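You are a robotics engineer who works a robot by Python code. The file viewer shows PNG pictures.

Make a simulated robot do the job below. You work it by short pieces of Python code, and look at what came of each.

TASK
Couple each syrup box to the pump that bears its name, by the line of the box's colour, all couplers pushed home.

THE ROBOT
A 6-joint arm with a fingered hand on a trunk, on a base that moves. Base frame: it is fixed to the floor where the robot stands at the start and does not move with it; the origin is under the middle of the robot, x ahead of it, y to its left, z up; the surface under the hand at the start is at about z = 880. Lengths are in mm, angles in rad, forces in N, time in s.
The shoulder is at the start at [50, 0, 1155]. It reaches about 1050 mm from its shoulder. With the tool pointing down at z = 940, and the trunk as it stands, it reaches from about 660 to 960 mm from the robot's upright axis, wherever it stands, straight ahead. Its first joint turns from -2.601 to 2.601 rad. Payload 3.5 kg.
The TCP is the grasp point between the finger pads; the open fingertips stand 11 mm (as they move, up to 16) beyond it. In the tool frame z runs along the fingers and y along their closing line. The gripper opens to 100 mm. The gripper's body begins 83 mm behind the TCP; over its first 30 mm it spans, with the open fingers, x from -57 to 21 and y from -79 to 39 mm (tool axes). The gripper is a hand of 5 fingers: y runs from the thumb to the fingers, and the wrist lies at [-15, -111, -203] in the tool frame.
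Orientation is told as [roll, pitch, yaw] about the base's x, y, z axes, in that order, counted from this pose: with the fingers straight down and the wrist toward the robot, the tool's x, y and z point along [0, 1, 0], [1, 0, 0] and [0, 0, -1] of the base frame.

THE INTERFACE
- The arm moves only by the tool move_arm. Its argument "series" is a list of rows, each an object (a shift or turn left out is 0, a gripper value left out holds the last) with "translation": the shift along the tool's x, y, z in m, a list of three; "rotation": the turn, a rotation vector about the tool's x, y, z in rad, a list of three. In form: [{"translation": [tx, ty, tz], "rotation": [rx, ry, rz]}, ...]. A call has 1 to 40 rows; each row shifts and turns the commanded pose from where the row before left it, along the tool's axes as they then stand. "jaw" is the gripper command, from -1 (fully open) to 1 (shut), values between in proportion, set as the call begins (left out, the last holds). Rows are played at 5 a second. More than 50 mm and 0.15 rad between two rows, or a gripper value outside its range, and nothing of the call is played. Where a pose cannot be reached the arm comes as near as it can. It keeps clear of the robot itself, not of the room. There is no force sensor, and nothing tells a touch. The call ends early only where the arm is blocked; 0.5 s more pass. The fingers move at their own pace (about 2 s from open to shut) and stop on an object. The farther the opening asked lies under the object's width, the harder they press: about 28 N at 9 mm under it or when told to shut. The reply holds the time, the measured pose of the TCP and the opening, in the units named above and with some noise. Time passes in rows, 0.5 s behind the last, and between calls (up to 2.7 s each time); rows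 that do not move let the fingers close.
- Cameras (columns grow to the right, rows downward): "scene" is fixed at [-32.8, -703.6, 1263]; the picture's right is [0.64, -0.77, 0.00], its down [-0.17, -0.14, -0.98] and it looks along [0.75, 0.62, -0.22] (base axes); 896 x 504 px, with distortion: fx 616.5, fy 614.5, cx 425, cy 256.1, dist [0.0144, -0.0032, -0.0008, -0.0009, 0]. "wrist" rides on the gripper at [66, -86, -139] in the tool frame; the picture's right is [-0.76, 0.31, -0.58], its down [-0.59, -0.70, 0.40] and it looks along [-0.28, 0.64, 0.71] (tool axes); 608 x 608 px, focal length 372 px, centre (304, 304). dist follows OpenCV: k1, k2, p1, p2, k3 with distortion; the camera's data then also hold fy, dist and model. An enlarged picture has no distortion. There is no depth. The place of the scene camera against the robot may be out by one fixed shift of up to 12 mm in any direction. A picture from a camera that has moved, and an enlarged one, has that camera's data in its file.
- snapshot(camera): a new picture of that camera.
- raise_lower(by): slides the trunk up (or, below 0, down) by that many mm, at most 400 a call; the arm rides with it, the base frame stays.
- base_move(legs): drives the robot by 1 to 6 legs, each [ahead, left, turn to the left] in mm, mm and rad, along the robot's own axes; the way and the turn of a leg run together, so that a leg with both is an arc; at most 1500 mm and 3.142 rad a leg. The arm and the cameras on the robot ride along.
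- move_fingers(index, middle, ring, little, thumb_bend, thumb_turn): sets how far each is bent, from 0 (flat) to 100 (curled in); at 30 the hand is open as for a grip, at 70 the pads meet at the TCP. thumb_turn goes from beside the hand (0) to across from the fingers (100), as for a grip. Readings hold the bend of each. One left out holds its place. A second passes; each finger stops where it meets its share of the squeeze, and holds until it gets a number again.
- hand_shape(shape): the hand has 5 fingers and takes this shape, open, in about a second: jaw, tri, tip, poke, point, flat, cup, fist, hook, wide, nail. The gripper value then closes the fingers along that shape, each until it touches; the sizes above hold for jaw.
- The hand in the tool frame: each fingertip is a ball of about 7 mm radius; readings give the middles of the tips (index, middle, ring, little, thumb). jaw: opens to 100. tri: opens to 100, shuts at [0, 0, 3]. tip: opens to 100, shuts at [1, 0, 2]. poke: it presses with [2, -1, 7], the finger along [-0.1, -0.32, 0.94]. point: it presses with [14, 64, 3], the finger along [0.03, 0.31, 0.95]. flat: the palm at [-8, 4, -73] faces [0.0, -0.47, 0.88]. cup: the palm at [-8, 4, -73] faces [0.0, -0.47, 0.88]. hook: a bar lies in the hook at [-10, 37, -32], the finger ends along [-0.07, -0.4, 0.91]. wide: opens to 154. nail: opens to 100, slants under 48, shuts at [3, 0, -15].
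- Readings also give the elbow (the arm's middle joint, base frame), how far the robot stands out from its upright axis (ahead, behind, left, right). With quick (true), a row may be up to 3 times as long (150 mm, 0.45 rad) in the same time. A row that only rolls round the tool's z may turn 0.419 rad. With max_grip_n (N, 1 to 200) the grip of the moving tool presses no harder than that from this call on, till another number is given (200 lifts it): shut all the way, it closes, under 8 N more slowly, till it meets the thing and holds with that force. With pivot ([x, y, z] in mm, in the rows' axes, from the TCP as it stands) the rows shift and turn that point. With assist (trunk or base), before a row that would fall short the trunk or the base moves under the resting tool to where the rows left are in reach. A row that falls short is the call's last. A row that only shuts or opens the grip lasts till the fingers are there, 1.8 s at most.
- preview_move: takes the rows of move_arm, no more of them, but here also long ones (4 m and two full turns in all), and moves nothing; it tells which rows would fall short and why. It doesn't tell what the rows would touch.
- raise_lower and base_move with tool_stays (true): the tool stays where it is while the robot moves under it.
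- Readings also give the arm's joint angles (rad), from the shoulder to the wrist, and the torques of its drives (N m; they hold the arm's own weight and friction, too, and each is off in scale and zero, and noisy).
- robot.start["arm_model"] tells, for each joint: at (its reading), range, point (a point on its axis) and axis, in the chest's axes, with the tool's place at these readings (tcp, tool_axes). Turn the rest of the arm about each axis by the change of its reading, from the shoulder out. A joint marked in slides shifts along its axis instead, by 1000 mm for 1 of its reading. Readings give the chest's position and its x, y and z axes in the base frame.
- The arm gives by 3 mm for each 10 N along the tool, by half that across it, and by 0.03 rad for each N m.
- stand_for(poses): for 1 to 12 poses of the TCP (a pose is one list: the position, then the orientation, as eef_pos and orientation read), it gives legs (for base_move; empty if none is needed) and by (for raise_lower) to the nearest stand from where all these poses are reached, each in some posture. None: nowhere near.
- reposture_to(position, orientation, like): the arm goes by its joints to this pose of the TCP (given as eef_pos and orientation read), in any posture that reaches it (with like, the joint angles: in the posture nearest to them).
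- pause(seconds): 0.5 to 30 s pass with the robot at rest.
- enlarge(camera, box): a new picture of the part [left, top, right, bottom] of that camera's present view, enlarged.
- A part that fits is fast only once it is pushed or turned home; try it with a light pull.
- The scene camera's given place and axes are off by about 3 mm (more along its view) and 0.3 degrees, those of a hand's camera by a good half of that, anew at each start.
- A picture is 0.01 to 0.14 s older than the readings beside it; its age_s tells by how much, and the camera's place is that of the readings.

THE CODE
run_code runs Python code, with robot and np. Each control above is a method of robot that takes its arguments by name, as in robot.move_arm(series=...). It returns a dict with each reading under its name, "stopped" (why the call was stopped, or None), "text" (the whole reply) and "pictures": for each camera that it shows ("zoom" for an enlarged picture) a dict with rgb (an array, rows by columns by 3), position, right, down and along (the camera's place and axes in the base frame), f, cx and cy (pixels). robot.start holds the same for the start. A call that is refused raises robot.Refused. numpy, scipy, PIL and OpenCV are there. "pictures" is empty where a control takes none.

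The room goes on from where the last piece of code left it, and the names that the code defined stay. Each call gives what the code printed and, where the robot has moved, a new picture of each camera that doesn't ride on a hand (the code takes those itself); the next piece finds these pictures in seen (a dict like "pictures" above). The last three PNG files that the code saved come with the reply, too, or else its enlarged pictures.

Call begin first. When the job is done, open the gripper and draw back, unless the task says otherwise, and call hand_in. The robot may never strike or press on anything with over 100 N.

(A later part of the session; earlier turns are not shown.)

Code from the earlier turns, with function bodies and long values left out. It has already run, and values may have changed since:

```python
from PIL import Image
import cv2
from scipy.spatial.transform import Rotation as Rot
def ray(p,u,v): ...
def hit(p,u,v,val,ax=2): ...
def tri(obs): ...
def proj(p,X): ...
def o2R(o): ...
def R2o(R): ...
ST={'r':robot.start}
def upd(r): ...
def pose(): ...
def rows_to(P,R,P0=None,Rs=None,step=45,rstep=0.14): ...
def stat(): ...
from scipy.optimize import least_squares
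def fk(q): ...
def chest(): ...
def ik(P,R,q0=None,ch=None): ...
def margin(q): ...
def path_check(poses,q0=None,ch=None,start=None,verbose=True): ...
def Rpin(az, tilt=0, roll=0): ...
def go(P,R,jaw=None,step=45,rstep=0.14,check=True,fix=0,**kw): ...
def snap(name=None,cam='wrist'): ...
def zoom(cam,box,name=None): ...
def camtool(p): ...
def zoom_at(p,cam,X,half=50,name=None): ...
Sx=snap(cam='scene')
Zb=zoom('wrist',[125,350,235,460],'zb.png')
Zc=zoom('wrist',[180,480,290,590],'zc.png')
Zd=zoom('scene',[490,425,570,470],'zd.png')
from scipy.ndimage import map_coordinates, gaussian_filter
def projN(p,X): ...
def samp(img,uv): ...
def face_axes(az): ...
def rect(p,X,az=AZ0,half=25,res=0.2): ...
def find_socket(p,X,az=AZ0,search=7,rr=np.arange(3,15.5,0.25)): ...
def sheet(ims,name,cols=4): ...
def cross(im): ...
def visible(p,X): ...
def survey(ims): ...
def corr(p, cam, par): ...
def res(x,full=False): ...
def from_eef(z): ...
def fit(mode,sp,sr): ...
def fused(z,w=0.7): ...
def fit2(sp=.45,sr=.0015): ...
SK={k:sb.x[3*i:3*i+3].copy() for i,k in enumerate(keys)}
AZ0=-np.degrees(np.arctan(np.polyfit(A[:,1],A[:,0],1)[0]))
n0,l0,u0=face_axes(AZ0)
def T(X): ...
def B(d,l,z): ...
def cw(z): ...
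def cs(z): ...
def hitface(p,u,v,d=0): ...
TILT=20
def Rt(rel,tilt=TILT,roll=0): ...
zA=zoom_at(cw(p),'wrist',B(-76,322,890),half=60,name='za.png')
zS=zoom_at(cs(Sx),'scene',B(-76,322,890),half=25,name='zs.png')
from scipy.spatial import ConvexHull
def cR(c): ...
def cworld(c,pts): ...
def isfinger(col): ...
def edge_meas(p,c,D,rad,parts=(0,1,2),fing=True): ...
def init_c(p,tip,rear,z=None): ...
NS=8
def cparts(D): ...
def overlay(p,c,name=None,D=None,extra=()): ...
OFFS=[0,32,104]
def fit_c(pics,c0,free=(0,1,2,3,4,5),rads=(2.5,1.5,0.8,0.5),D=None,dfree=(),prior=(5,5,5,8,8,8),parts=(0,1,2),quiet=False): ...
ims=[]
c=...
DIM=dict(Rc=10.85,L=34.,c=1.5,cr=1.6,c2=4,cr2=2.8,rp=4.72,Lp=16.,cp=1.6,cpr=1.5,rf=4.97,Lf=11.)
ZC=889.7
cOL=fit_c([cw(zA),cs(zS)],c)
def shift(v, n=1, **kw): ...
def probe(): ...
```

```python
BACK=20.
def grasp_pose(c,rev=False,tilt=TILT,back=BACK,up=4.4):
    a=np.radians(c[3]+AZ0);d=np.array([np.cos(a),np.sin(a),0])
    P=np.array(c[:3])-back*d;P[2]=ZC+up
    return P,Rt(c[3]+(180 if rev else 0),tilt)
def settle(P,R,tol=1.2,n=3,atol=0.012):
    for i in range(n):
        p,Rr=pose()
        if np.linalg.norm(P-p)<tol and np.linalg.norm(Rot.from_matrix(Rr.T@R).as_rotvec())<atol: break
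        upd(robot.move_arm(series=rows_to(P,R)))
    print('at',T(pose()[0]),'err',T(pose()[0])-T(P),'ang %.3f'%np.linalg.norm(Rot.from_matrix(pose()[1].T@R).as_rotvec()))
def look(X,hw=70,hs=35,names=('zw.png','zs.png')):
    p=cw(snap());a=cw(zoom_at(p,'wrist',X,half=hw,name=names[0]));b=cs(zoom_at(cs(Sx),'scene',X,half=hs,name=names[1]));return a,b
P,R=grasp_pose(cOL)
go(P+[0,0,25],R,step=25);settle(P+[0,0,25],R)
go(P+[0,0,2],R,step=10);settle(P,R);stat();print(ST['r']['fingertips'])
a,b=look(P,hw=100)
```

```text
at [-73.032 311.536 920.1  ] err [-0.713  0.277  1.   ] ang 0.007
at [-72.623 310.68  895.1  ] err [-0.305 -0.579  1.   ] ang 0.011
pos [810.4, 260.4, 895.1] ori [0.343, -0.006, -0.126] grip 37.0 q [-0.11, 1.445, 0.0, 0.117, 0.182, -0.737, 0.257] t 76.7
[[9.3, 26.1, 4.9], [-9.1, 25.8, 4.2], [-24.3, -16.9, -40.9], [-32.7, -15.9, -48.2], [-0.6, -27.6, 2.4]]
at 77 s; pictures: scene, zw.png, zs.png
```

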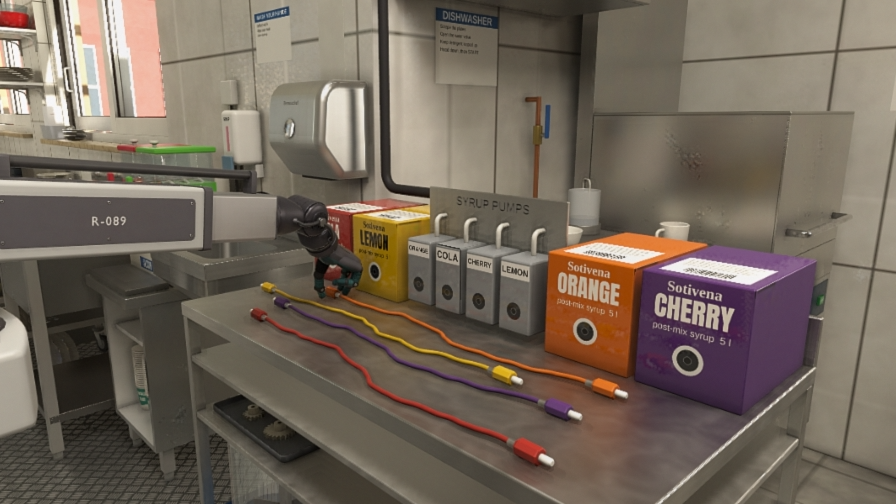

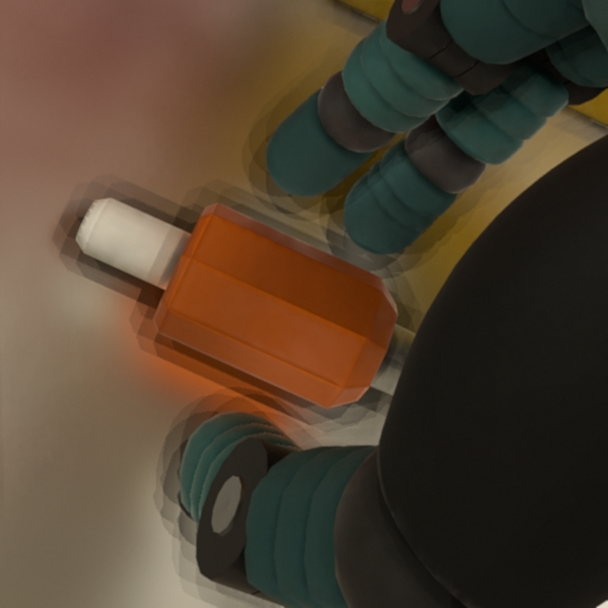

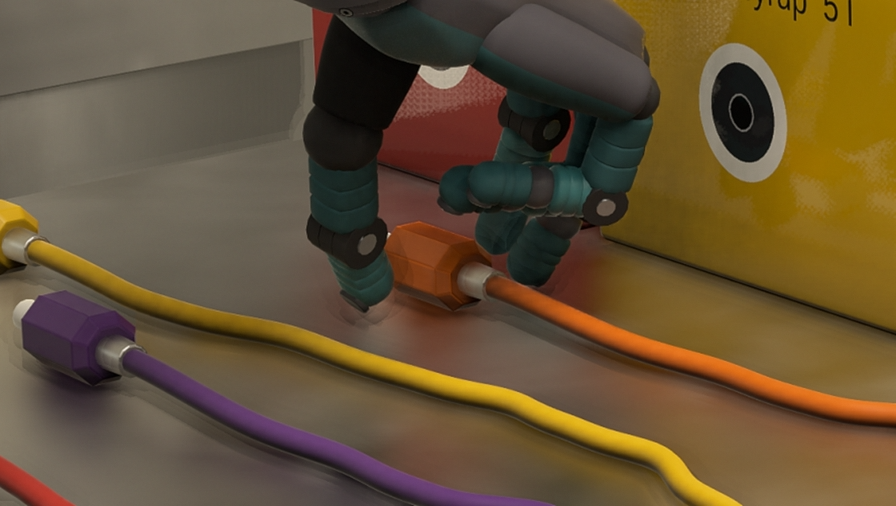

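```python
def c_to_tool(c,ps=None):
    P,R=ps or pose();return R.T@(np.array(c[:3])-P),R.T@cR(c)
def tool_to_c(h,ps=None):
    P,R=ps or pose();e=Rot.from_matrix(R@h[1]).as_euler('ZYX')
    return np.r_[P+R@h[0],np.degrees(e[0])-AZ0,-np.degrees(e[1]),np.degrees(e[2])]
def measure(c0,hw=70,hs=25,use_scene=True,rads=(3,2,1.2,0.6),name='m.png',**kw):
    mid=cworld(c0,np.array([[-8.,0,0]]))[0]
    a,b=look(mid,hw,hs,names=(None,None))
    c=fit_c([a,b] if use_scene else [a],c0,rads=rads,**kw)
    ia=overlay(a,c);ib=overlay(b,c)
    S=np.zeros((608,608+896,3),np.uint8);S[:,:608]=ia;S[:ib.shape[0],608:]=ib;Image.fromarray(S).save(name)
    return c,a,b
H=c_to_tool(cOL)
upd(robot.move_arm(series=[{}],jaw=1));upd(robot.pause(seconds=0.5));stat();print(ST['r']['fingertips'],ST['r']['bend'])
shift((0,0,35),4);stat();print(ST['r']['fingertips'])
c,a,b=measure(tool_to_c(H));H=c_to_tool(c);print(H)
```

```text
pos [810.9, 260.7, 895.5] ori [0.343, -0.008, -0.126] grip 16.3 q [-0.11, 1.447, 0.0, 0.119, 0.182, -0.738, 0.257] t 78.7
[[8.9, 15.0, 3.8], [-8.7, 13.6, 5.1], [-24.3, -16.9, -40.9], [-32.7, -15.9, -48.2], [-0.3, -19.3, 3.0]] [63.0, 64.0, 94.0, 96.0, 62.0, 100.0]
pos [810.2, 261.4, 926.3] ori [0.342, 0.006, -0.124] grip 11.7 q [-0.11, 1.499, 0.0, 0.117, 0.175, -0.801, 0.272] t 79.9
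[[7.7, 11.1, 3.2], [-8.1, 10.6, 2.5], [-22.5, -19.7, -52.4], [-32.0, -18.3, -61.5], [-1.2, -15.4, 2.3]]
fit n [61, 16] med res 0.13 dlz [-77.483 328.849 923.903] ypr [98.462  7.251  3.821]
(array([15.389, -4.534,  8.052]), array([[ 0.966, -0.127,  0.224],
       [-0.147, -0.986,  0.079],
       [ 0.211, -0.109, -0.971]]))
at 80 s; pictures: scene, m.png
```

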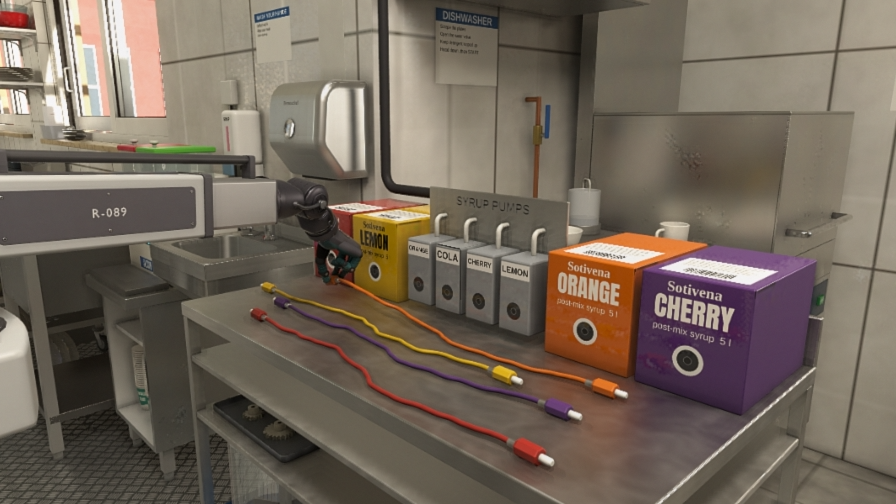

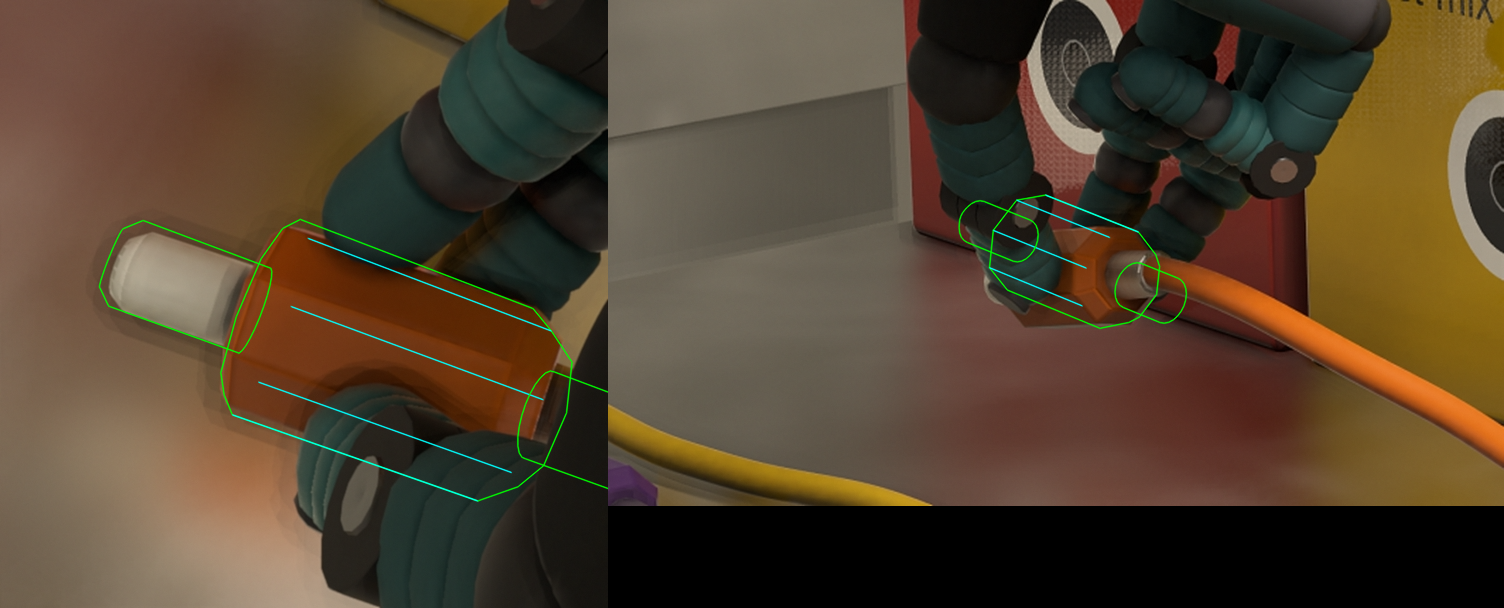

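```python
shift((0,0,-23),4);stat()
upd(robot.move_arm(series=[{}],jaw=0.25));stat()
shift((0,0,40),3)
c,a,b=measure(cOL,hw=80,free=(0,1,3),rads=(5,3,2,1.2,0.6))
z=zoom('scene',[250,170,410,300],'zs.png')
```

```text
pos [809.7, 261.4, 901.7] ori [0.344, 0.006, -0.122] grip 9.5 q [-0.108, 1.461, 0.0, 0.119, 0.183, -0.764, 0.26] t 81.3
pos [809.6, 261.5, 902.1] ori [0.342, 0.006, -0.122] grip 37.0 q [-0.108, 1.461, 0.0, 0.119, 0.182, -0.764, 0.26] t 83.0
fit n [131, 86] med res 0.07 dlz [-75.154 330.976 890.089] ypr [89.76   0.527 -5.255]
at 84 s; pictures: scene, m.png, zs.png
```

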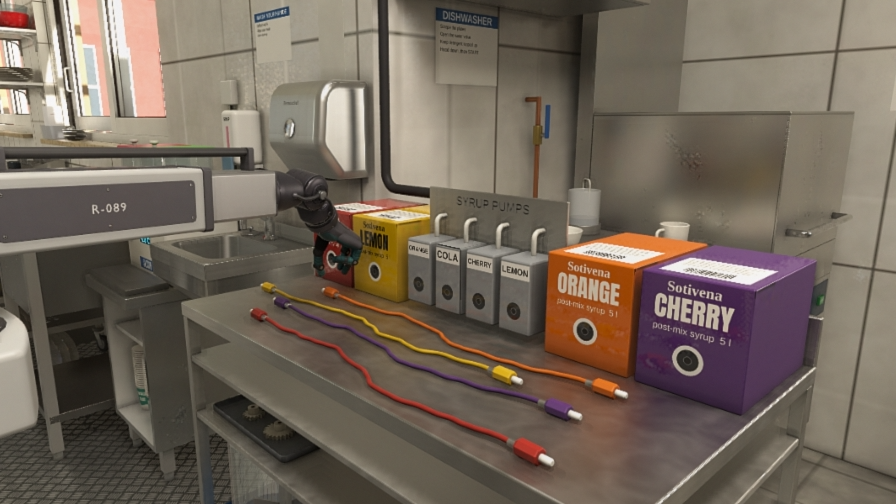

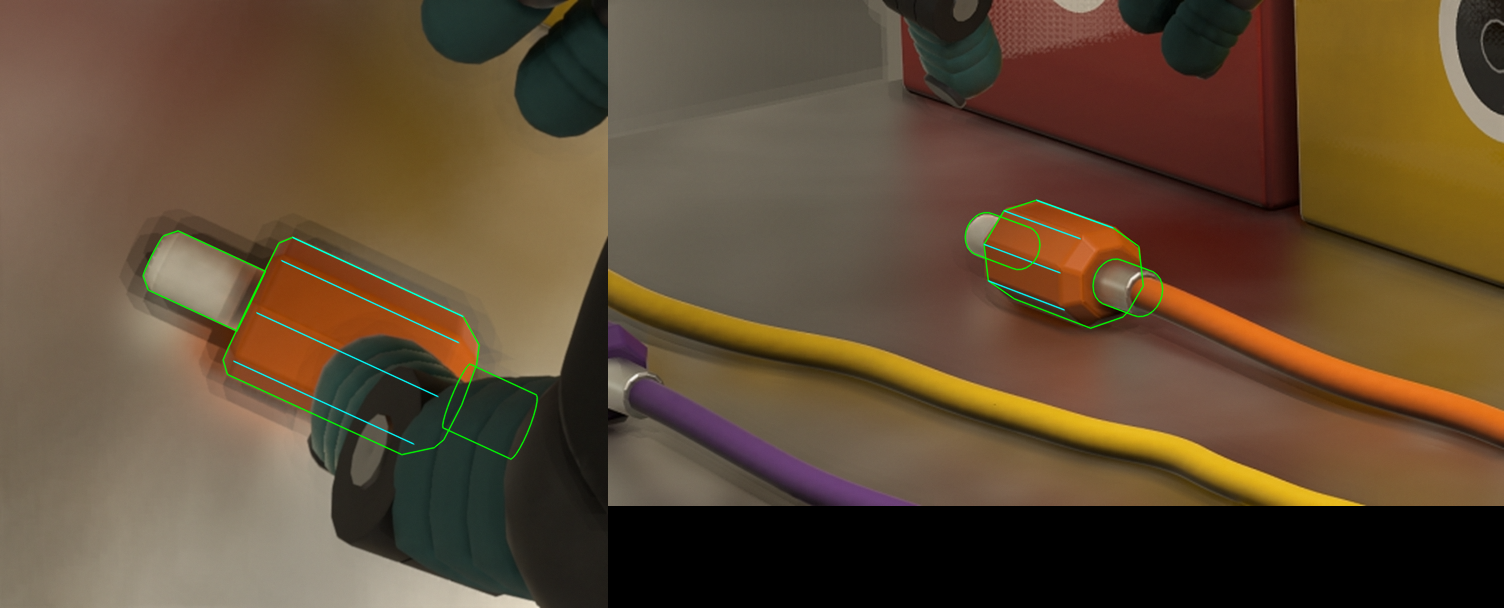

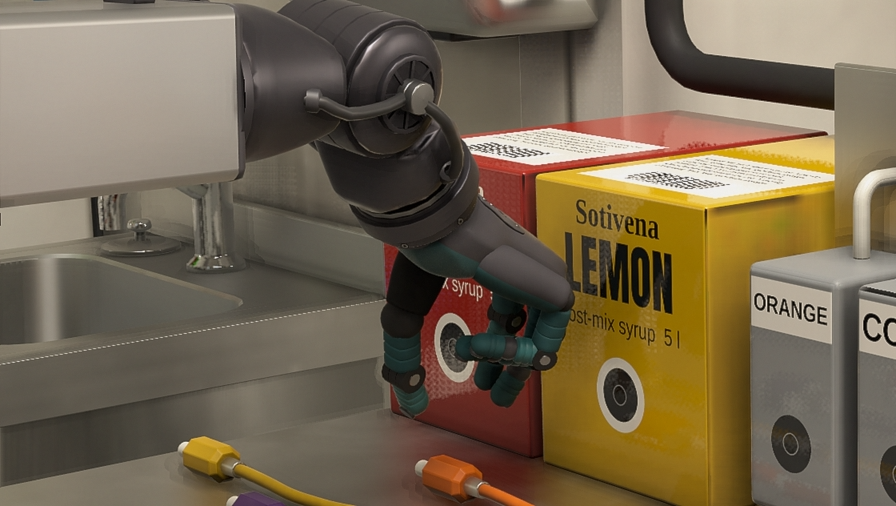

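```python
TILT=10
def Rt(rel,tilt=None,roll=0): return Rpin(AZ0+rel,TILT if tilt is None else tilt,roll)
def grasp_pose(c,rev=False,tilt=None,back=BACK,up=2.5):
    a=np.radians(c[3]+AZ0);d=np.array([np.cos(a),np.sin(a),0])
    P=np.array(c[:3])-back*d;P[2]=ZC+up
    return P,Rt(c[3]+(180 if rev else 0),tilt)
def tips():
    P,R=pose();F=np.array(ST['r']['fingertips'])[[0,1,4]];print('tips dlz',[T(P+R@f).round(1).tolist() for f in F],'grip',ST['r']['grip_width'])
cOL=c.copy();cOL[2]=ZC;cOL[4:]=0
P,R=grasp_pose(cOL)
go(P+[0,0,22],R,step=25);settle(P+[0,0,22],R)
go(P+[0,0,3],R,step=10);tips();print(ST['r']['joint torques'])
for i in range(3):
    shift((0,0,-1.5));tips();print(T(pose()[0]),ST['r']['joint torques'])
a,b=look(P,hw=100,hs=25)
```

```text
at [-74.459 310.855 912.7  ] err [ 0.779 -0.12  -1.5  ] ang 0.006
tips dlz [[-49.8, 319.0, 893.5], [-49.6, 302.4, 890.1], [-102.9, 310.6, 891.9]] grip 37.5
[-0.15, 17.68, 0.35, -2.68, 0.0, 0.63, -0.15]
tips dlz [[-49.4, 320.2, 893.2], [-49.2, 303.5, 889.8], [-102.6, 311.8, 891.6]] grip 37.6
[-75.563 310.819 894.8  ] [-0.21, 16.39, 0.74, -3.63, -0.18, 0.6, -0.22]
tips dlz [[-49.2, 320.1, 892.9], [-49.0, 303.5, 889.4], [-102.3, 311.7, 891.1]] grip 37.4
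[-75.352 310.745 894.4  ] [-0.4, 14.03, 0.28, -3.67, -0.08, 0.17, -0.08]
tips dlz [[-48.7, 320.0, 890.3], [-49.4, 303.1, 887.8], [-101.8, 311.5, 888.5]] grip 37.9
[-74.831 310.608 891.8  ] [-0.2, 11.89, 0.59, -3.55, -0.17, -0.18, -0.14]
at 89 s; pictures: scene, zw.png, zs.png
```

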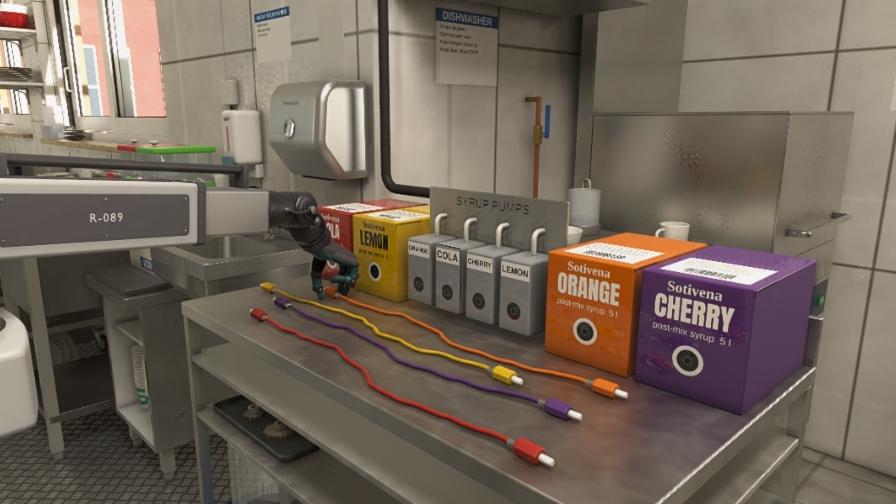

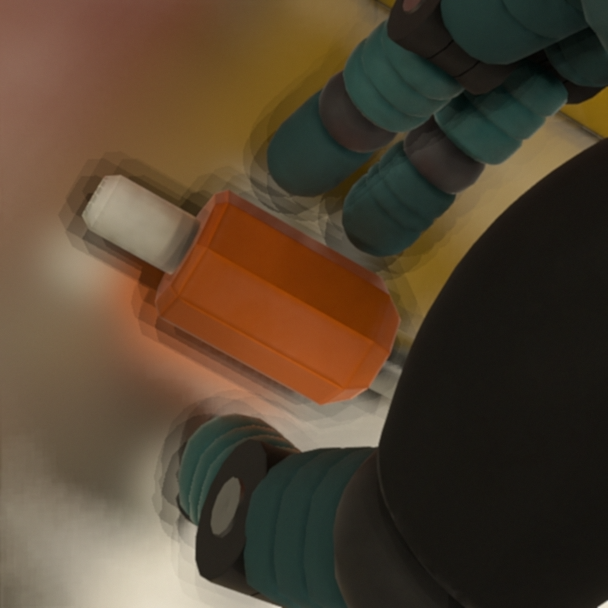

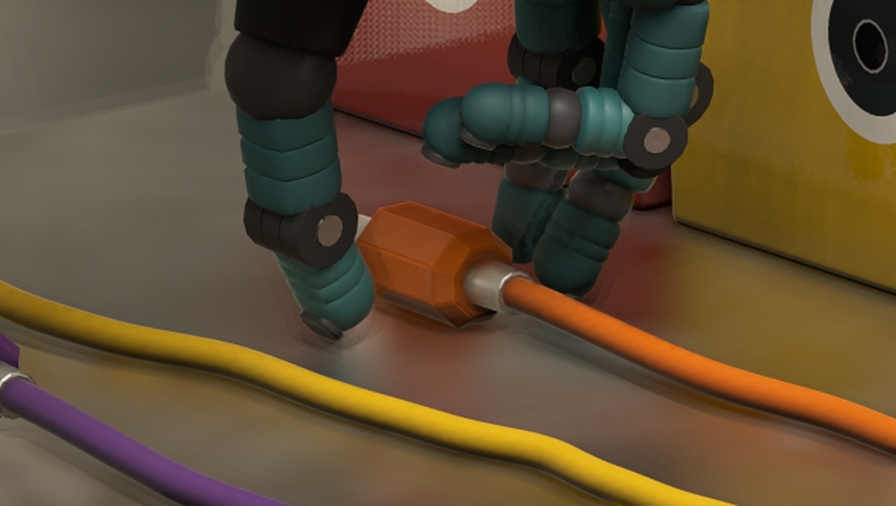

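```python
H=c_to_tool(cOL)
upd(robot.move_arm(series=[{}],jaw=1,max_grip_n=20));tips();print(ST['r']['joint torques'])
upd(robot.pause(seconds=1));tips()
shift((0,0,8),2);tips()
shift((0,0,15),2);tips()
upd(robot.pause(seconds=2));tips();print(ST['r']['fingertips'])
c,a,b=measure(tool_to_c(H),rads=(2,1.2,0.6));print(H,c_to_tool(c))
```

```text
tips dlz [[-58.9, 320.2, 893.3], [-57.7, 303.7, 890.1], [-93.0, 312.1, 892.5]] grip 16.3
[-1.4, 10.38, 0.0, -4.31, 0.21, -1.02, -0.24]
tips dlz [[-61.7, 319.9, 890.7], [-60.5, 302.8, 887.4], [-90.5, 311.0, 890.0]] grip 12.1
tips dlz [[-62.0, 321.0, 897.9], [-60.7, 302.6, 895.1], [-90.9, 312.1, 897.3]] grip 12.0
tips dlz [[-61.9, 320.8, 912.1], [-60.6, 302.4, 909.3], [-90.7, 311.9, 911.5]] grip 11.6
tips dlz [[-61.9, 320.8, 911.8], [-60.6, 302.4, 909.0], [-90.7, 311.9, 911.2]] grip 11.6
[[9.5, 13.2, 4.2], [-9.1, 14.6, 3.6], [-22.4, -19.5, -55.0], [-31.8, -17.2, -62.8], [0.5, -15.6, 3.1]]
fit n [55, 25] med res 0.12 dlz [-76.88  331.743 912.656] ypr [89.74   5.377 -6.723]
(array([19.661, -0.448,  5.71 ]), array([[ 0.984, -0.   ,  0.179],
       [-0.001, -1.   ,  0.005],
       [ 0.179, -0.005, -0.984]])) (array([20.325, -1.865,  5.353]), array([[ 0.996, -0.013,  0.089],
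       [-0.002, -0.993, -0.117],
       [ 0.09 ,  0.116, -0.989]]))
at 95 s; pictures: scene, m.png
```

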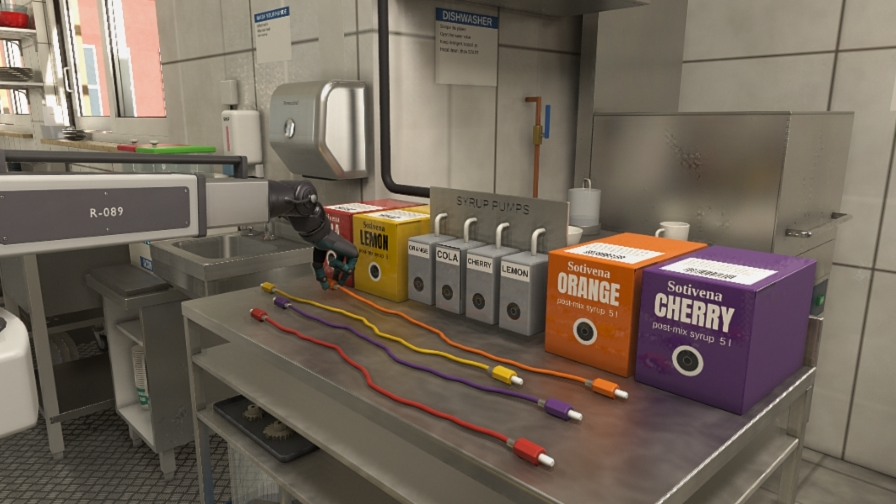

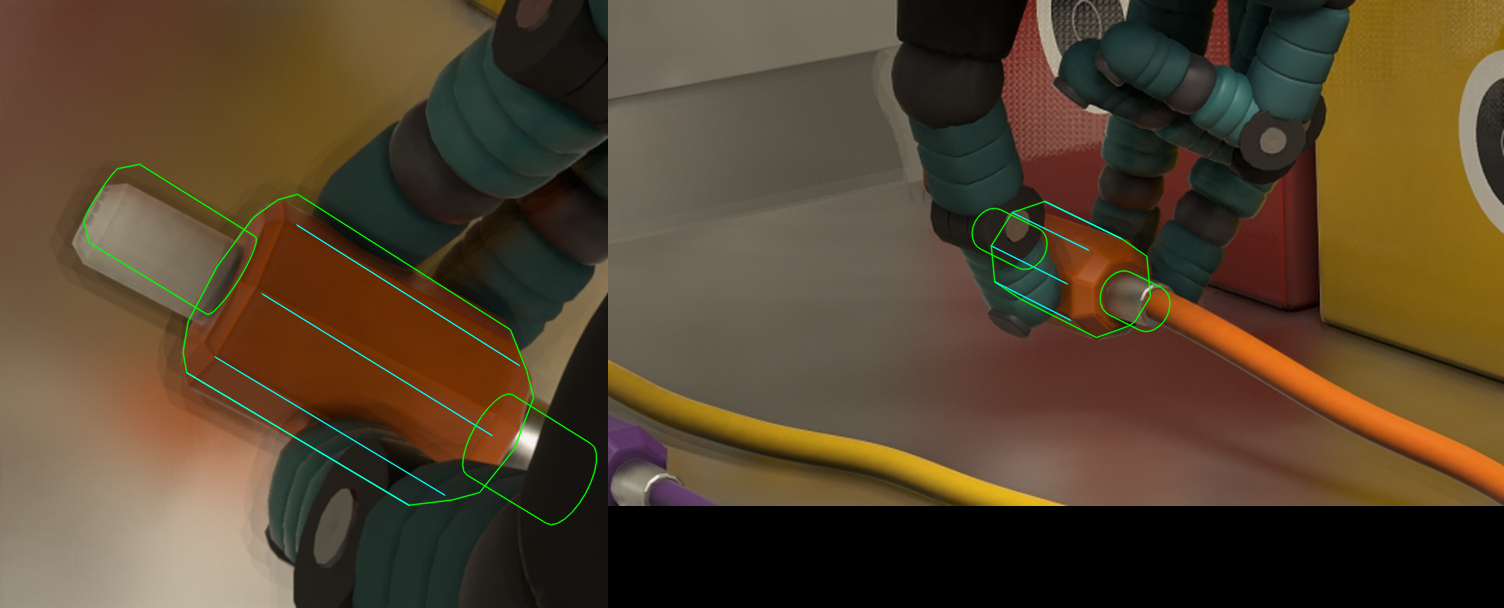

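```python
def edge_meas(p,c,D,rad,parts=(0,1,2),fing=True):
    P=cparts(D);W=[cworld(c,pt) for pt in P];UV=[projN(p,w) for w in W];HU=[ConvexHull(uv) for uv in UV]
    pxmm=p['f']/((np.array(c[:3])-p['position'])@p['along'])
    if '_sm' not in p: p['_sm']=[gaussian_filter(p['rgb'][...,k].astype(float),1.0) for k in range(3)]
    H,Wd=p['rgb'].shape[:2];out=[];s=np.arange(-rad*pxmm,rad*pxmm+.01,0.5)
    def chroma(col): return (col+2)/(col+2).sum(-1,keepdims=True)
    bc=np.array(BODYCOL[CUR[0]],float);bc=bc/bc.sum()
    front=cR(c)[:,0]@(p['position']-c[:3])>0
    w=max(2,int(1.0*pxmm))
    for i in parts:
        h=HU[i].vertices
        for a,b in zip(h,np.roll(h,-1)):
            d=UV[i][b]-UV[i][a];Ln=np.linalg.norm(d)
            if Ln<1e-3: continue
            nr=np.array([d[1],-d[0]])/Ln;n=int(Ln/pxmm/0.7+np.random.rand())
            for t in (np.arange(n)+.5)/max(n,1):
                q=UV[i][a]+t*d
                if not(5<q[0]<Wd-5 and 5<q[1]<H-5): continue
                if any(j!=i and (HU[j].equations[:,:2]@q+HU[j].equations[:,2]).max()<0.4*pxmm and not(i==1 and j==0 and front and (P[1][a,0]+P[1][b,0])>1) for j in range(3)): continue
                if i==2 and P[2][a,0]==P[2][b,0]: continue
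                pts=q+s[:,None]*nr;col=np.stack([samp(m,pts) for m in p['_sm']],-1)
                dist=np.linalg.norm(chroma(col)-bc,axis=1)
                if i==0: g=np.gradient(np.minimum(dist/np.linalg.norm(bc-1/3),1.0))*100
                elif i==1:
                    g=-np.gradient(np.log(col[:,2]+10))*100
                    if PINABS[0]: g=abs(g)
                else: g=abs(np.gradient(np.log(col.mean(1)+10)))*100
                k=np.argmax(g)
                if k in(0,len(s)-1) or g[k]<1.5: continue
                ins=np.stack([samp(m,(pts[k]-nr*0.6*pxmm)[None]) for m in p['_sm']],-1)[0]
                ous=np.stack([samp(m,(pts[k]+nr*0.6*pxmm)[None]) for m in p['_sm']],-1)[0]
                if isfinger(ins): continue
                if i==0 and np.linalg.norm(chroma(ins)-bc)>0.6*np.linalg.norm(bc-1/3): continue
                if i>0 and np.linalg.norm(chroma(ins)-1/3)>0.14: continue
                if (rad>1.3 or i>0) and isfinger(ous): continue
                out.append((i,a,b,t,nr,pts[k],pxmm))
    p['_e']=np.array([o[5] for o in out])
    return out
BODYCOL=dict(orange=(150,62,18),yellow=(200,150,25),purple=(70,35,80),red=(170,40,32));CUR=['orange'];PINABS=[False]
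_ov=overlay
def overlay(p,c,name=None,D=None,extra=()):
    im=_ov(p,c,None,D,extra)
    for q in p.get('_e',[]): cv2.circle(im,tuple(np.int32(np.round(q))),1,(255,0,255),-1)
    if name: Image.fromarray(im).save(name)
    return im
def show(a,b,c,name='m.png',extra=()):
    ia=overlay(a,c,extra=extra);ib=overlay(b,c,extra=extra)
    S=np.zeros((608,608+896,3),np.uint8);S[:,:608]=ia;S[:ib.shape[0],608:]=ib;Image.fromarray(S).save(name)
print(a['rgb'][350,330],a['rgb'][270,330],a['rgb'][250,140],b['rgb'][260,480])
c=fit_c([a,b],tool_to_c(H),rads=(4,3,2,1.2,0.8,0.5));show(a,b,c);print(c_to_tool(c))
```

```text
[104  46   8] [98 42  7] [137 129 108] [145  68  23]
fit n [130, 41] med res 0.08 dlz [-76.737 331.878 909.534] ypr [89.303 -2.525 29.778]
(array([19.888, -1.722,  8.447]), array([[ 0.974,  0.117,  0.194],
       [ 0.006, -0.868,  0.497],
       [ 0.226, -0.483, -0.846]]))
at 95 s; pictures: m.png
```

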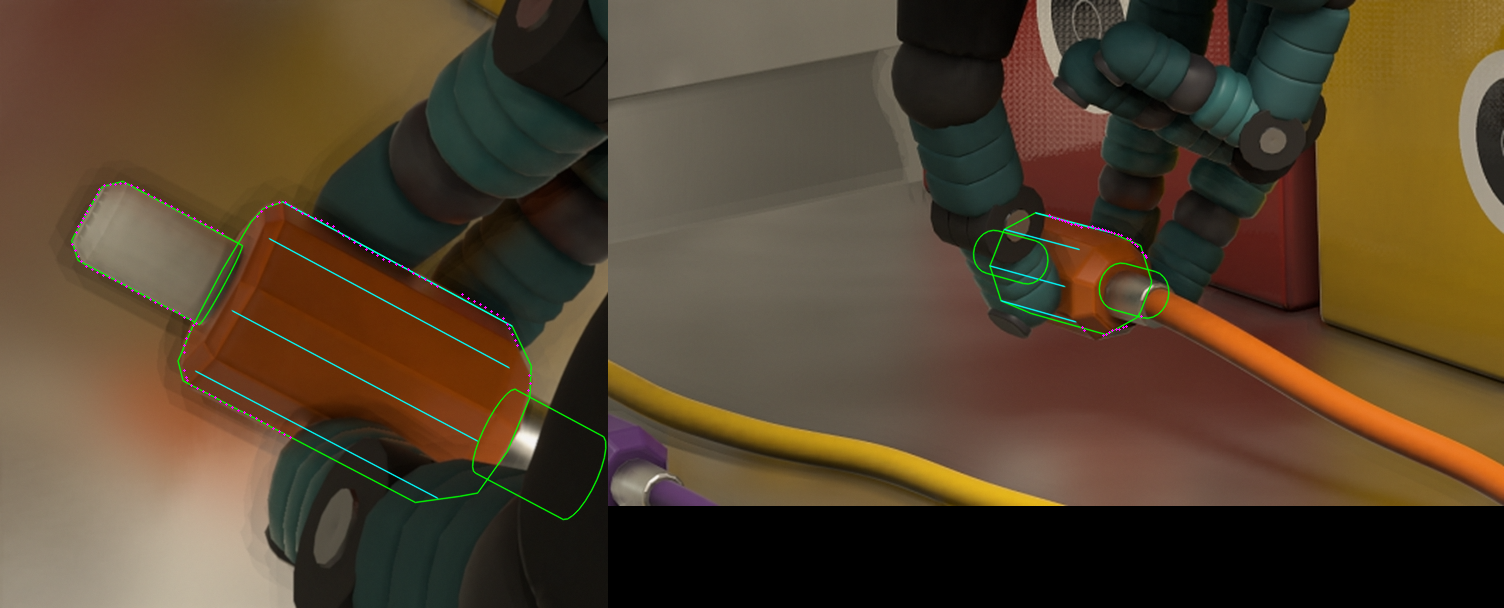

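```python
import inspect
_em=edge_meas
src_ok=True
def edge_meas(p,c,D,rad,parts=(0,1,2),fing=True):
    P=cparts(D);W=[cworld(c,pt) for pt in P];UV=[projN(p,w) for w in W];HU=[ConvexHull(uv) for uv in UV]
    pxmm=p['f']/((np.array(c[:3])-p['position'])@p['along'])
    if '_sm' not in p: p['_sm']=[gaussian_filter(p['rgb'][...,k].astype(float),1.0) for k in range(3)]
    H,Wd=p['rgb'].shape[:2];out=[];s=np.arange(-rad*pxmm,rad*pxmm+.01,0.5)
    def chroma(col): return (col+2)/(col+2).sum(-1,keepdims=True)
    bc=np.array(BODYCOL[CUR[0]],float);bc=bc/bc.sum()
    front=cR(c)[:,0]@(p['position']-c[:3])>0
    for i in parts:
        h=HU[i].vertices
        for a,b in zip(h,np.roll(h,-1)):
            d=UV[i][b]-UV[i][a];Ln=np.linalg.norm(d)
            if Ln<1e-3: continue
            nr=np.array([d[1],-d[0]])/Ln;n=int(Ln/pxmm/(0.5 if i==1 else 0.9)+np.random.rand())
            for t in (np.arange(n)+.5)/max(n,1):
                q=UV[i][a]+t*d
                if not(5<q[0]<Wd-5 and 5<q[1]<H-5): continue
                if any(j!=i and (HU[j].equations[:,:2]@q+HU[j].equations[:,2]).max()<0.4*pxmm and not(i==1 and j==0 and front and (P[1][a,0]+P[1][b,0])>1) for j in range(3)): continue
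                if i==2 and P[2][a,0]==P[2][b,0]: continue
                pts=q+s[:,None]*nr;col=np.stack([samp(m,pts) for m in p['_sm']],-1)
                gg=np.linalg.norm(np.gradient(np.log(col+15),axis=0),axis=1)*60
                if i==0 and rad>1.3: g=np.gradient(np.minimum(np.linalg.norm(chroma(col)-bc,axis=1)/np.linalg.norm(bc-1/3),1.0))*100
                elif i==1 and rad>1.3 and not PINABS[0]: g=-np.gradient(np.log(col[:,2]+10))*100
                else: g=gg
                k=np.argmax(g)
                if k in(0,len(s)-1) or g[k]<1.2: continue
                ins=np.stack([samp(m,(pts[k]-nr*0.6*pxmm)[None]) for m in p['_sm']],-1)[0]
                ous=np.stack([samp(m,(pts[k]+nr*0.6*pxmm)[None]) for m in p['_sm']],-1)[0]
                if isfinger(ins): continue
                if i==0 and np.linalg.norm(chroma(ins)-bc)>0.85*np.linalg.norm(bc-1/3): continue
                if i>0 and np.linalg.norm(chroma(ins)-1/3)>0.14: continue
                if (rad>1.3 or i>0) and isfinger(ous): continue
                out.append((i,a,b,t,nr,pts[k],pxmm))
    p['_e']=np.array([o[5] for o in out])
    return out
PRI=(4,4,4,5,5,0.5)
c=fit_c([a,b],tool_to_c(H),rads=(4,3,2,1.2,0.8,0.5),prior=PRI);H=c_to_tool(c);print(H)
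def pose_for(cdes,H):
    R=cR(cdes)@H[1].T;return np.array(cdes[:3])-R@H[0],R
def cdes(k,d): return np.r_[SK[k]+d*n0,0,0,0]
Pp,Rp=pose_for(cdes('p_orange',-51),H)
way=[(B(-90,300,950),Rt(80)),(B(-100,255,955),Rt(20)),(B(-90,160,950),Rt(0)),(Pp,Rp)]
w,q=path_check(way+[pose_for(cdes('p_orange',3),H)])
if w>0.03:
    for P,R in way: go(P,R,step=25,rstep=0.1)
    settle(Pp,Rp);tips()
    c,a,b=measure(tool_to_c(H),hw=110,hs=35,rads=(4,3,2,1.2,0.8,0.5),prior=PRI);print(c_to_tool(c))
    snap('w.png')
```

```text
fit n [144, 51] med res 0.07 dlz [-76.827 331.83  909.885] ypr [91.649  0.909  0.278]
(array([19.904, -1.812,  8.093]), array([[ 0.985, -0.034,  0.168],
       [-0.035, -0.999,  0.005],
       [ 0.167, -0.011, -0.986]]))
[791.84 251.94 950.  ] q [-0.187  1.559  0.     0.1   -0.198 -0.919  0.61 ] margin 0.50 minq5 0.92
[776.377 208.514 955.   ] q [-0.286  1.568  0.     0.148 -0.658 -1.465  1.725] margin 0.50 minq5 0.97
[774.605 113.005 950.   ] q [-0.157  1.56   0.     0.166 -0.664 -1.594  1.904] margin 0.41 minq5 1.53
[787.539  70.229 939.144] q [-0.091  1.543  0.     0.18  -0.668 -1.568  1.886] margin 0.44 minq5 1.57
[841.128  63.581 939.144] q [-0.075  1.545  0.     0.233 -0.668 -1.56   1.872] margin 0.45 minq5 1.56
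at [-71.984 118.698 939.5  ] err [-0.085 -0.443  0.356] ang 0.005
tips dlz [[-62.8, 105.1, 938.2], [-80.8, 104.4, 934.4], [-71.1, 134.6, 935.5]] grip 11.7
fit n [144, 74] med res 0.09 dlz [-51.337 120.281 935.399] ypr [1.055 2.613 0.211]
(array([19.599, -2.283,  7.502]), array([[ 0.991, -0.051,  0.123],
       [-0.052, -0.999,  0.007],
       [ 0.123, -0.013, -0.992]]))
at 102 s; pictures: scene, m.png, w.png
```

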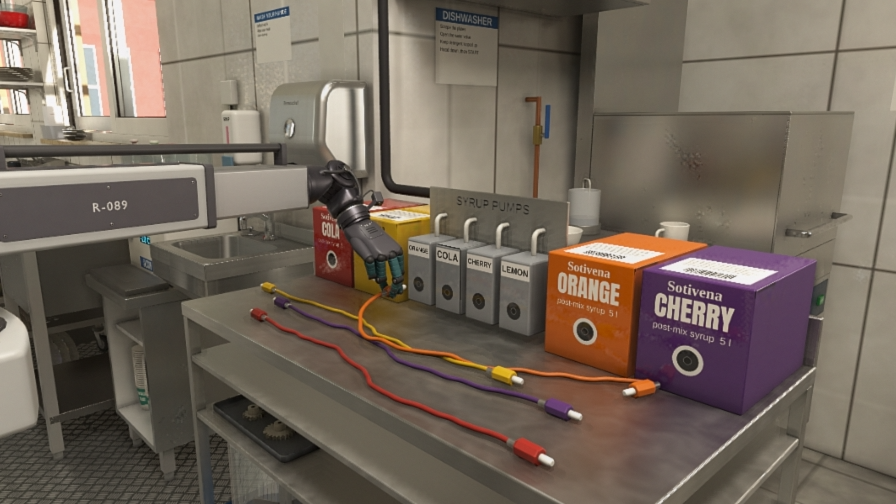

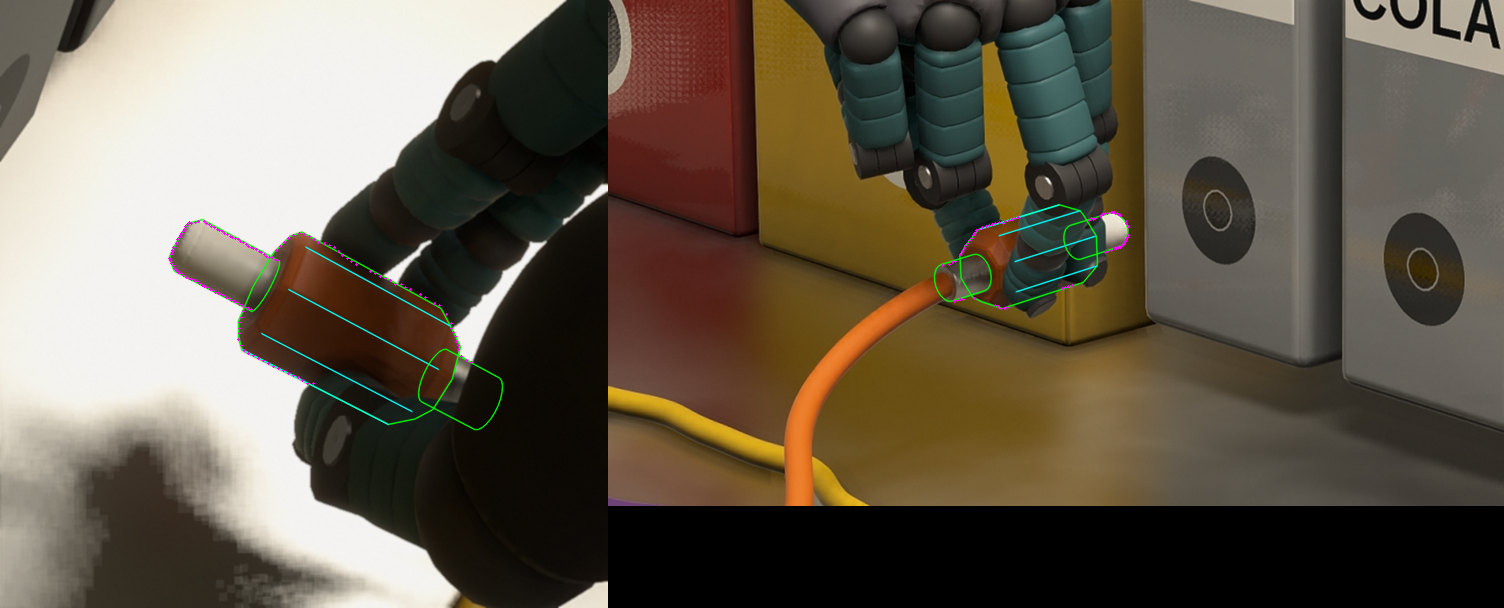

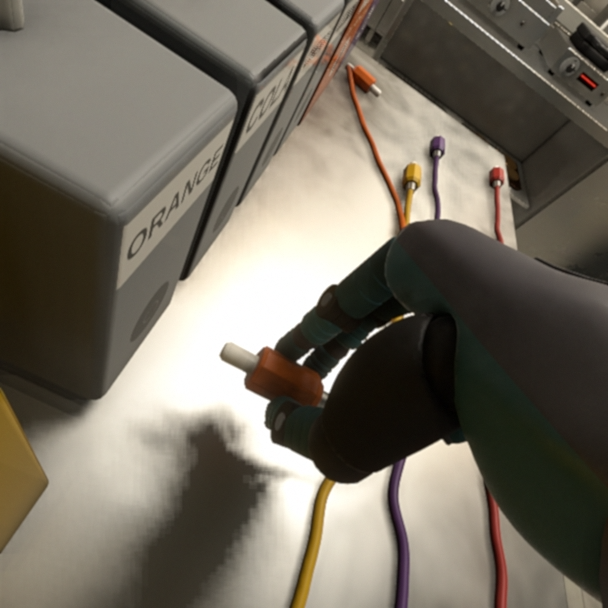

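```python
z=cs(zoom('scene',[330,165,430,235],'z1.png'))
print(projN(z,a['position']), T(a['position']))
z2=cs(zoom('scene',[590,350,700,415],'z2.png'))
```

```text
[450.085 285.474] [ -26.305  202.925 1087.893]
at 102 s; pictures: z1.png, z2.png
```

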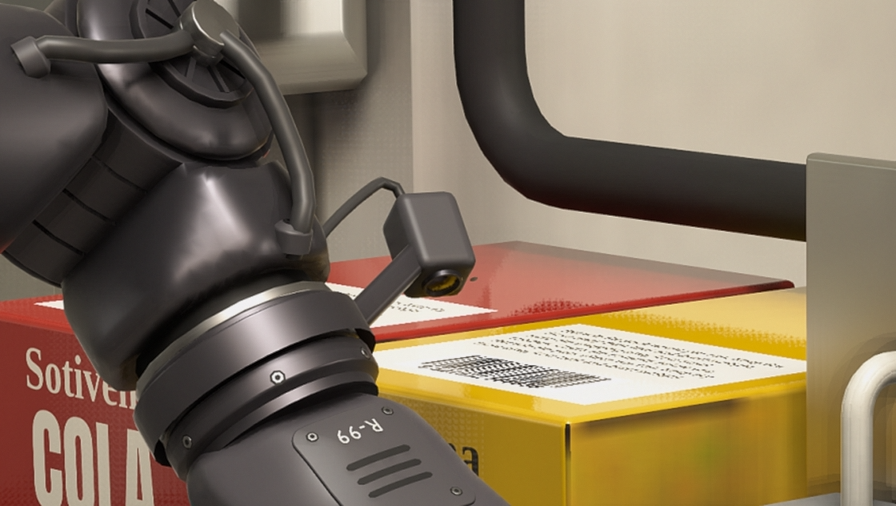

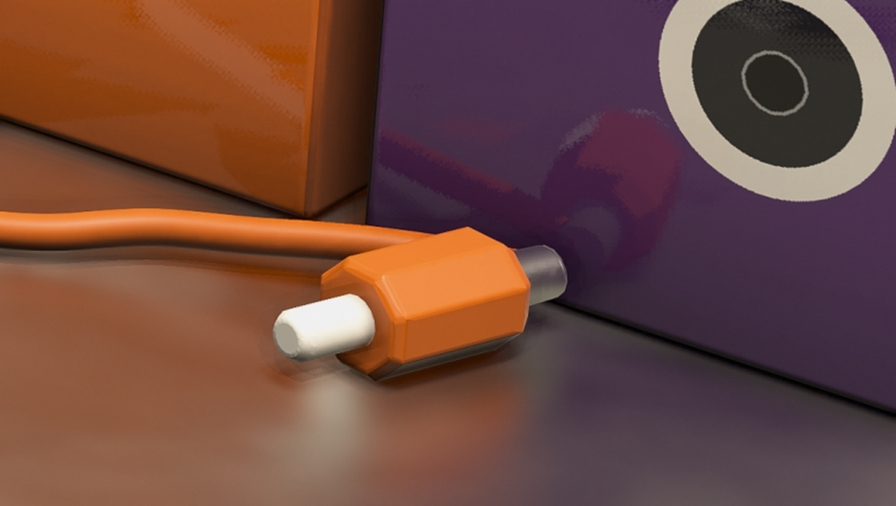

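```python
def tip(c): return cworld(c,np.array([[DIM['Lp'],0,0.]]))[0]
def goto_c(cd,H,n=1):
    P,R=pose_for(cd,H);rows=rows_to(P,R,step=12,rstep=0.08);return upd(robot.move_arm(series=rows))
def meas_in(k,H,name='m.png',hw=90,hs=30,rads=(2.5,1.5,1.0,0.6)):
    c0=tool_to_c(H);mid=cworld(c0,np.array([[0.,0,0]]))[0]
    a,b=look(mid,hw,hs,names=(None,None))
    c=fit_c([a,b],c0,rads=rads,prior=PRI)
    show(a,b,c,name,extra=[SK[k],tip(c)])
    print('tip rel socket dlz',T(tip(c))-T(SK[k]),'front',T(c[:3])-T(SK[k]),'grip',ST['r']['grip_width'],'tau',ST['r']['joint torques'])
    return c,a,b
K='p_orange'
H=c_to_tool(c)
goto_c(cdes(K,-21),H)
c,a,b=meas_in(K,H);H=c_to_tool(c);print(H[0])
```

```text
fit n [116, 64] med res 0.10 dlz [-20.176 119.865 934.137] ypr [ 0.035  0.126 -0.297]
tip rel socket dlz [-4.306 -0.311 -0.317] front [-20.306  -0.32   -0.352] grip 12.1 tau [0.49, 18.88, 0.07, -1.25, -0.94, -0.12, -0.12]
[19.889 -2.364  6.728]
at 103 s; pictures: scene, m.png
```

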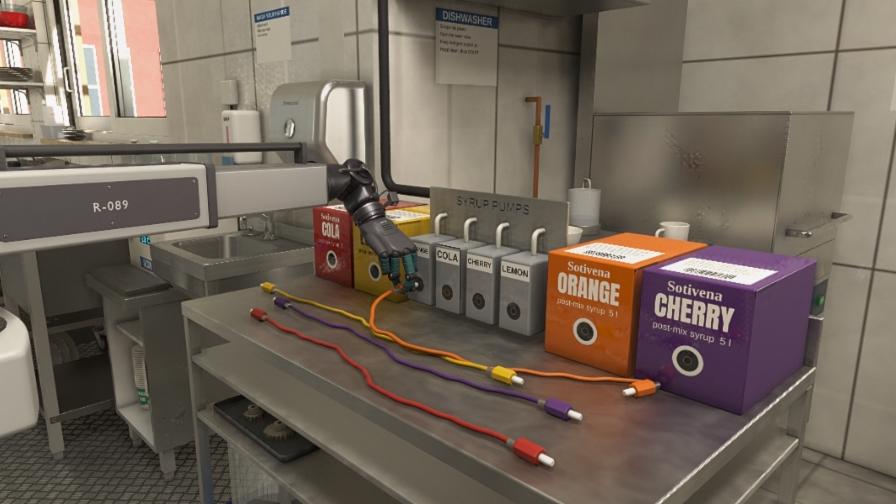

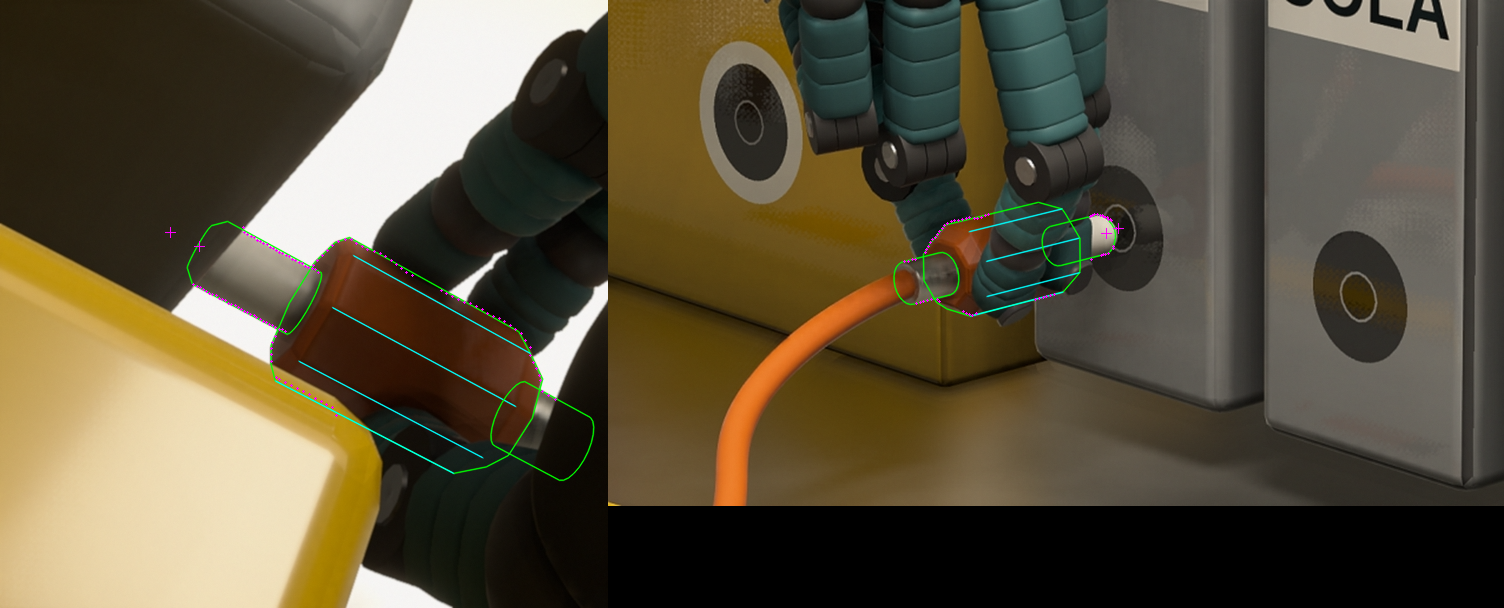

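```python
def brief(tag=''):
    r=ST['r'];print(tag,'front',(T(tool_to_c(H)[:3])-T(SK[K])).round(1),'grip',r['grip_width'],'tau',r['joint torques'])
brief()
shift((5,0.3,0.3),2);brief()
shift((4,0,0),2);brief()
shift((4,0,0),2);brief()
c,a,b=meas_in(K,H)
```

```text
front [-20.3  -0.3  -0.4] grip 12.1 tau [0.49, 18.88, 0.07, -1.25, -0.94, -0.12, -0.12]
 front [-14.    1.    0.5] grip 12.1 tau [0.04, 19.27, 0.62, -1.64, -0.96, -0.08, -0.09]
 front [-12.1   1.5   1.5] grip 12.2 tau [-1.08, 19.9, 0.34, 1.28, -0.87, 0.34, -0.08]
 front [-7.7  0.  -0.5] grip 13.3 tau [-0.24, 20.79, 0.53, 2.0, -1.09, 0.65, -0.05]
fit n [49, 41] med res 0.08 dlz [ -3.039 122.83  933.625] ypr [-0.416  0.638 -0.142]
tip rel socket dlz [12.83   2.528 -0.687] front [-3.169  2.644 -0.865] grip 13.3 tau [-0.24, 20.79, 0.53, 2.0, -1.09, 0.65, -0.05]
at 106 s; pictures: scene, m.png
```

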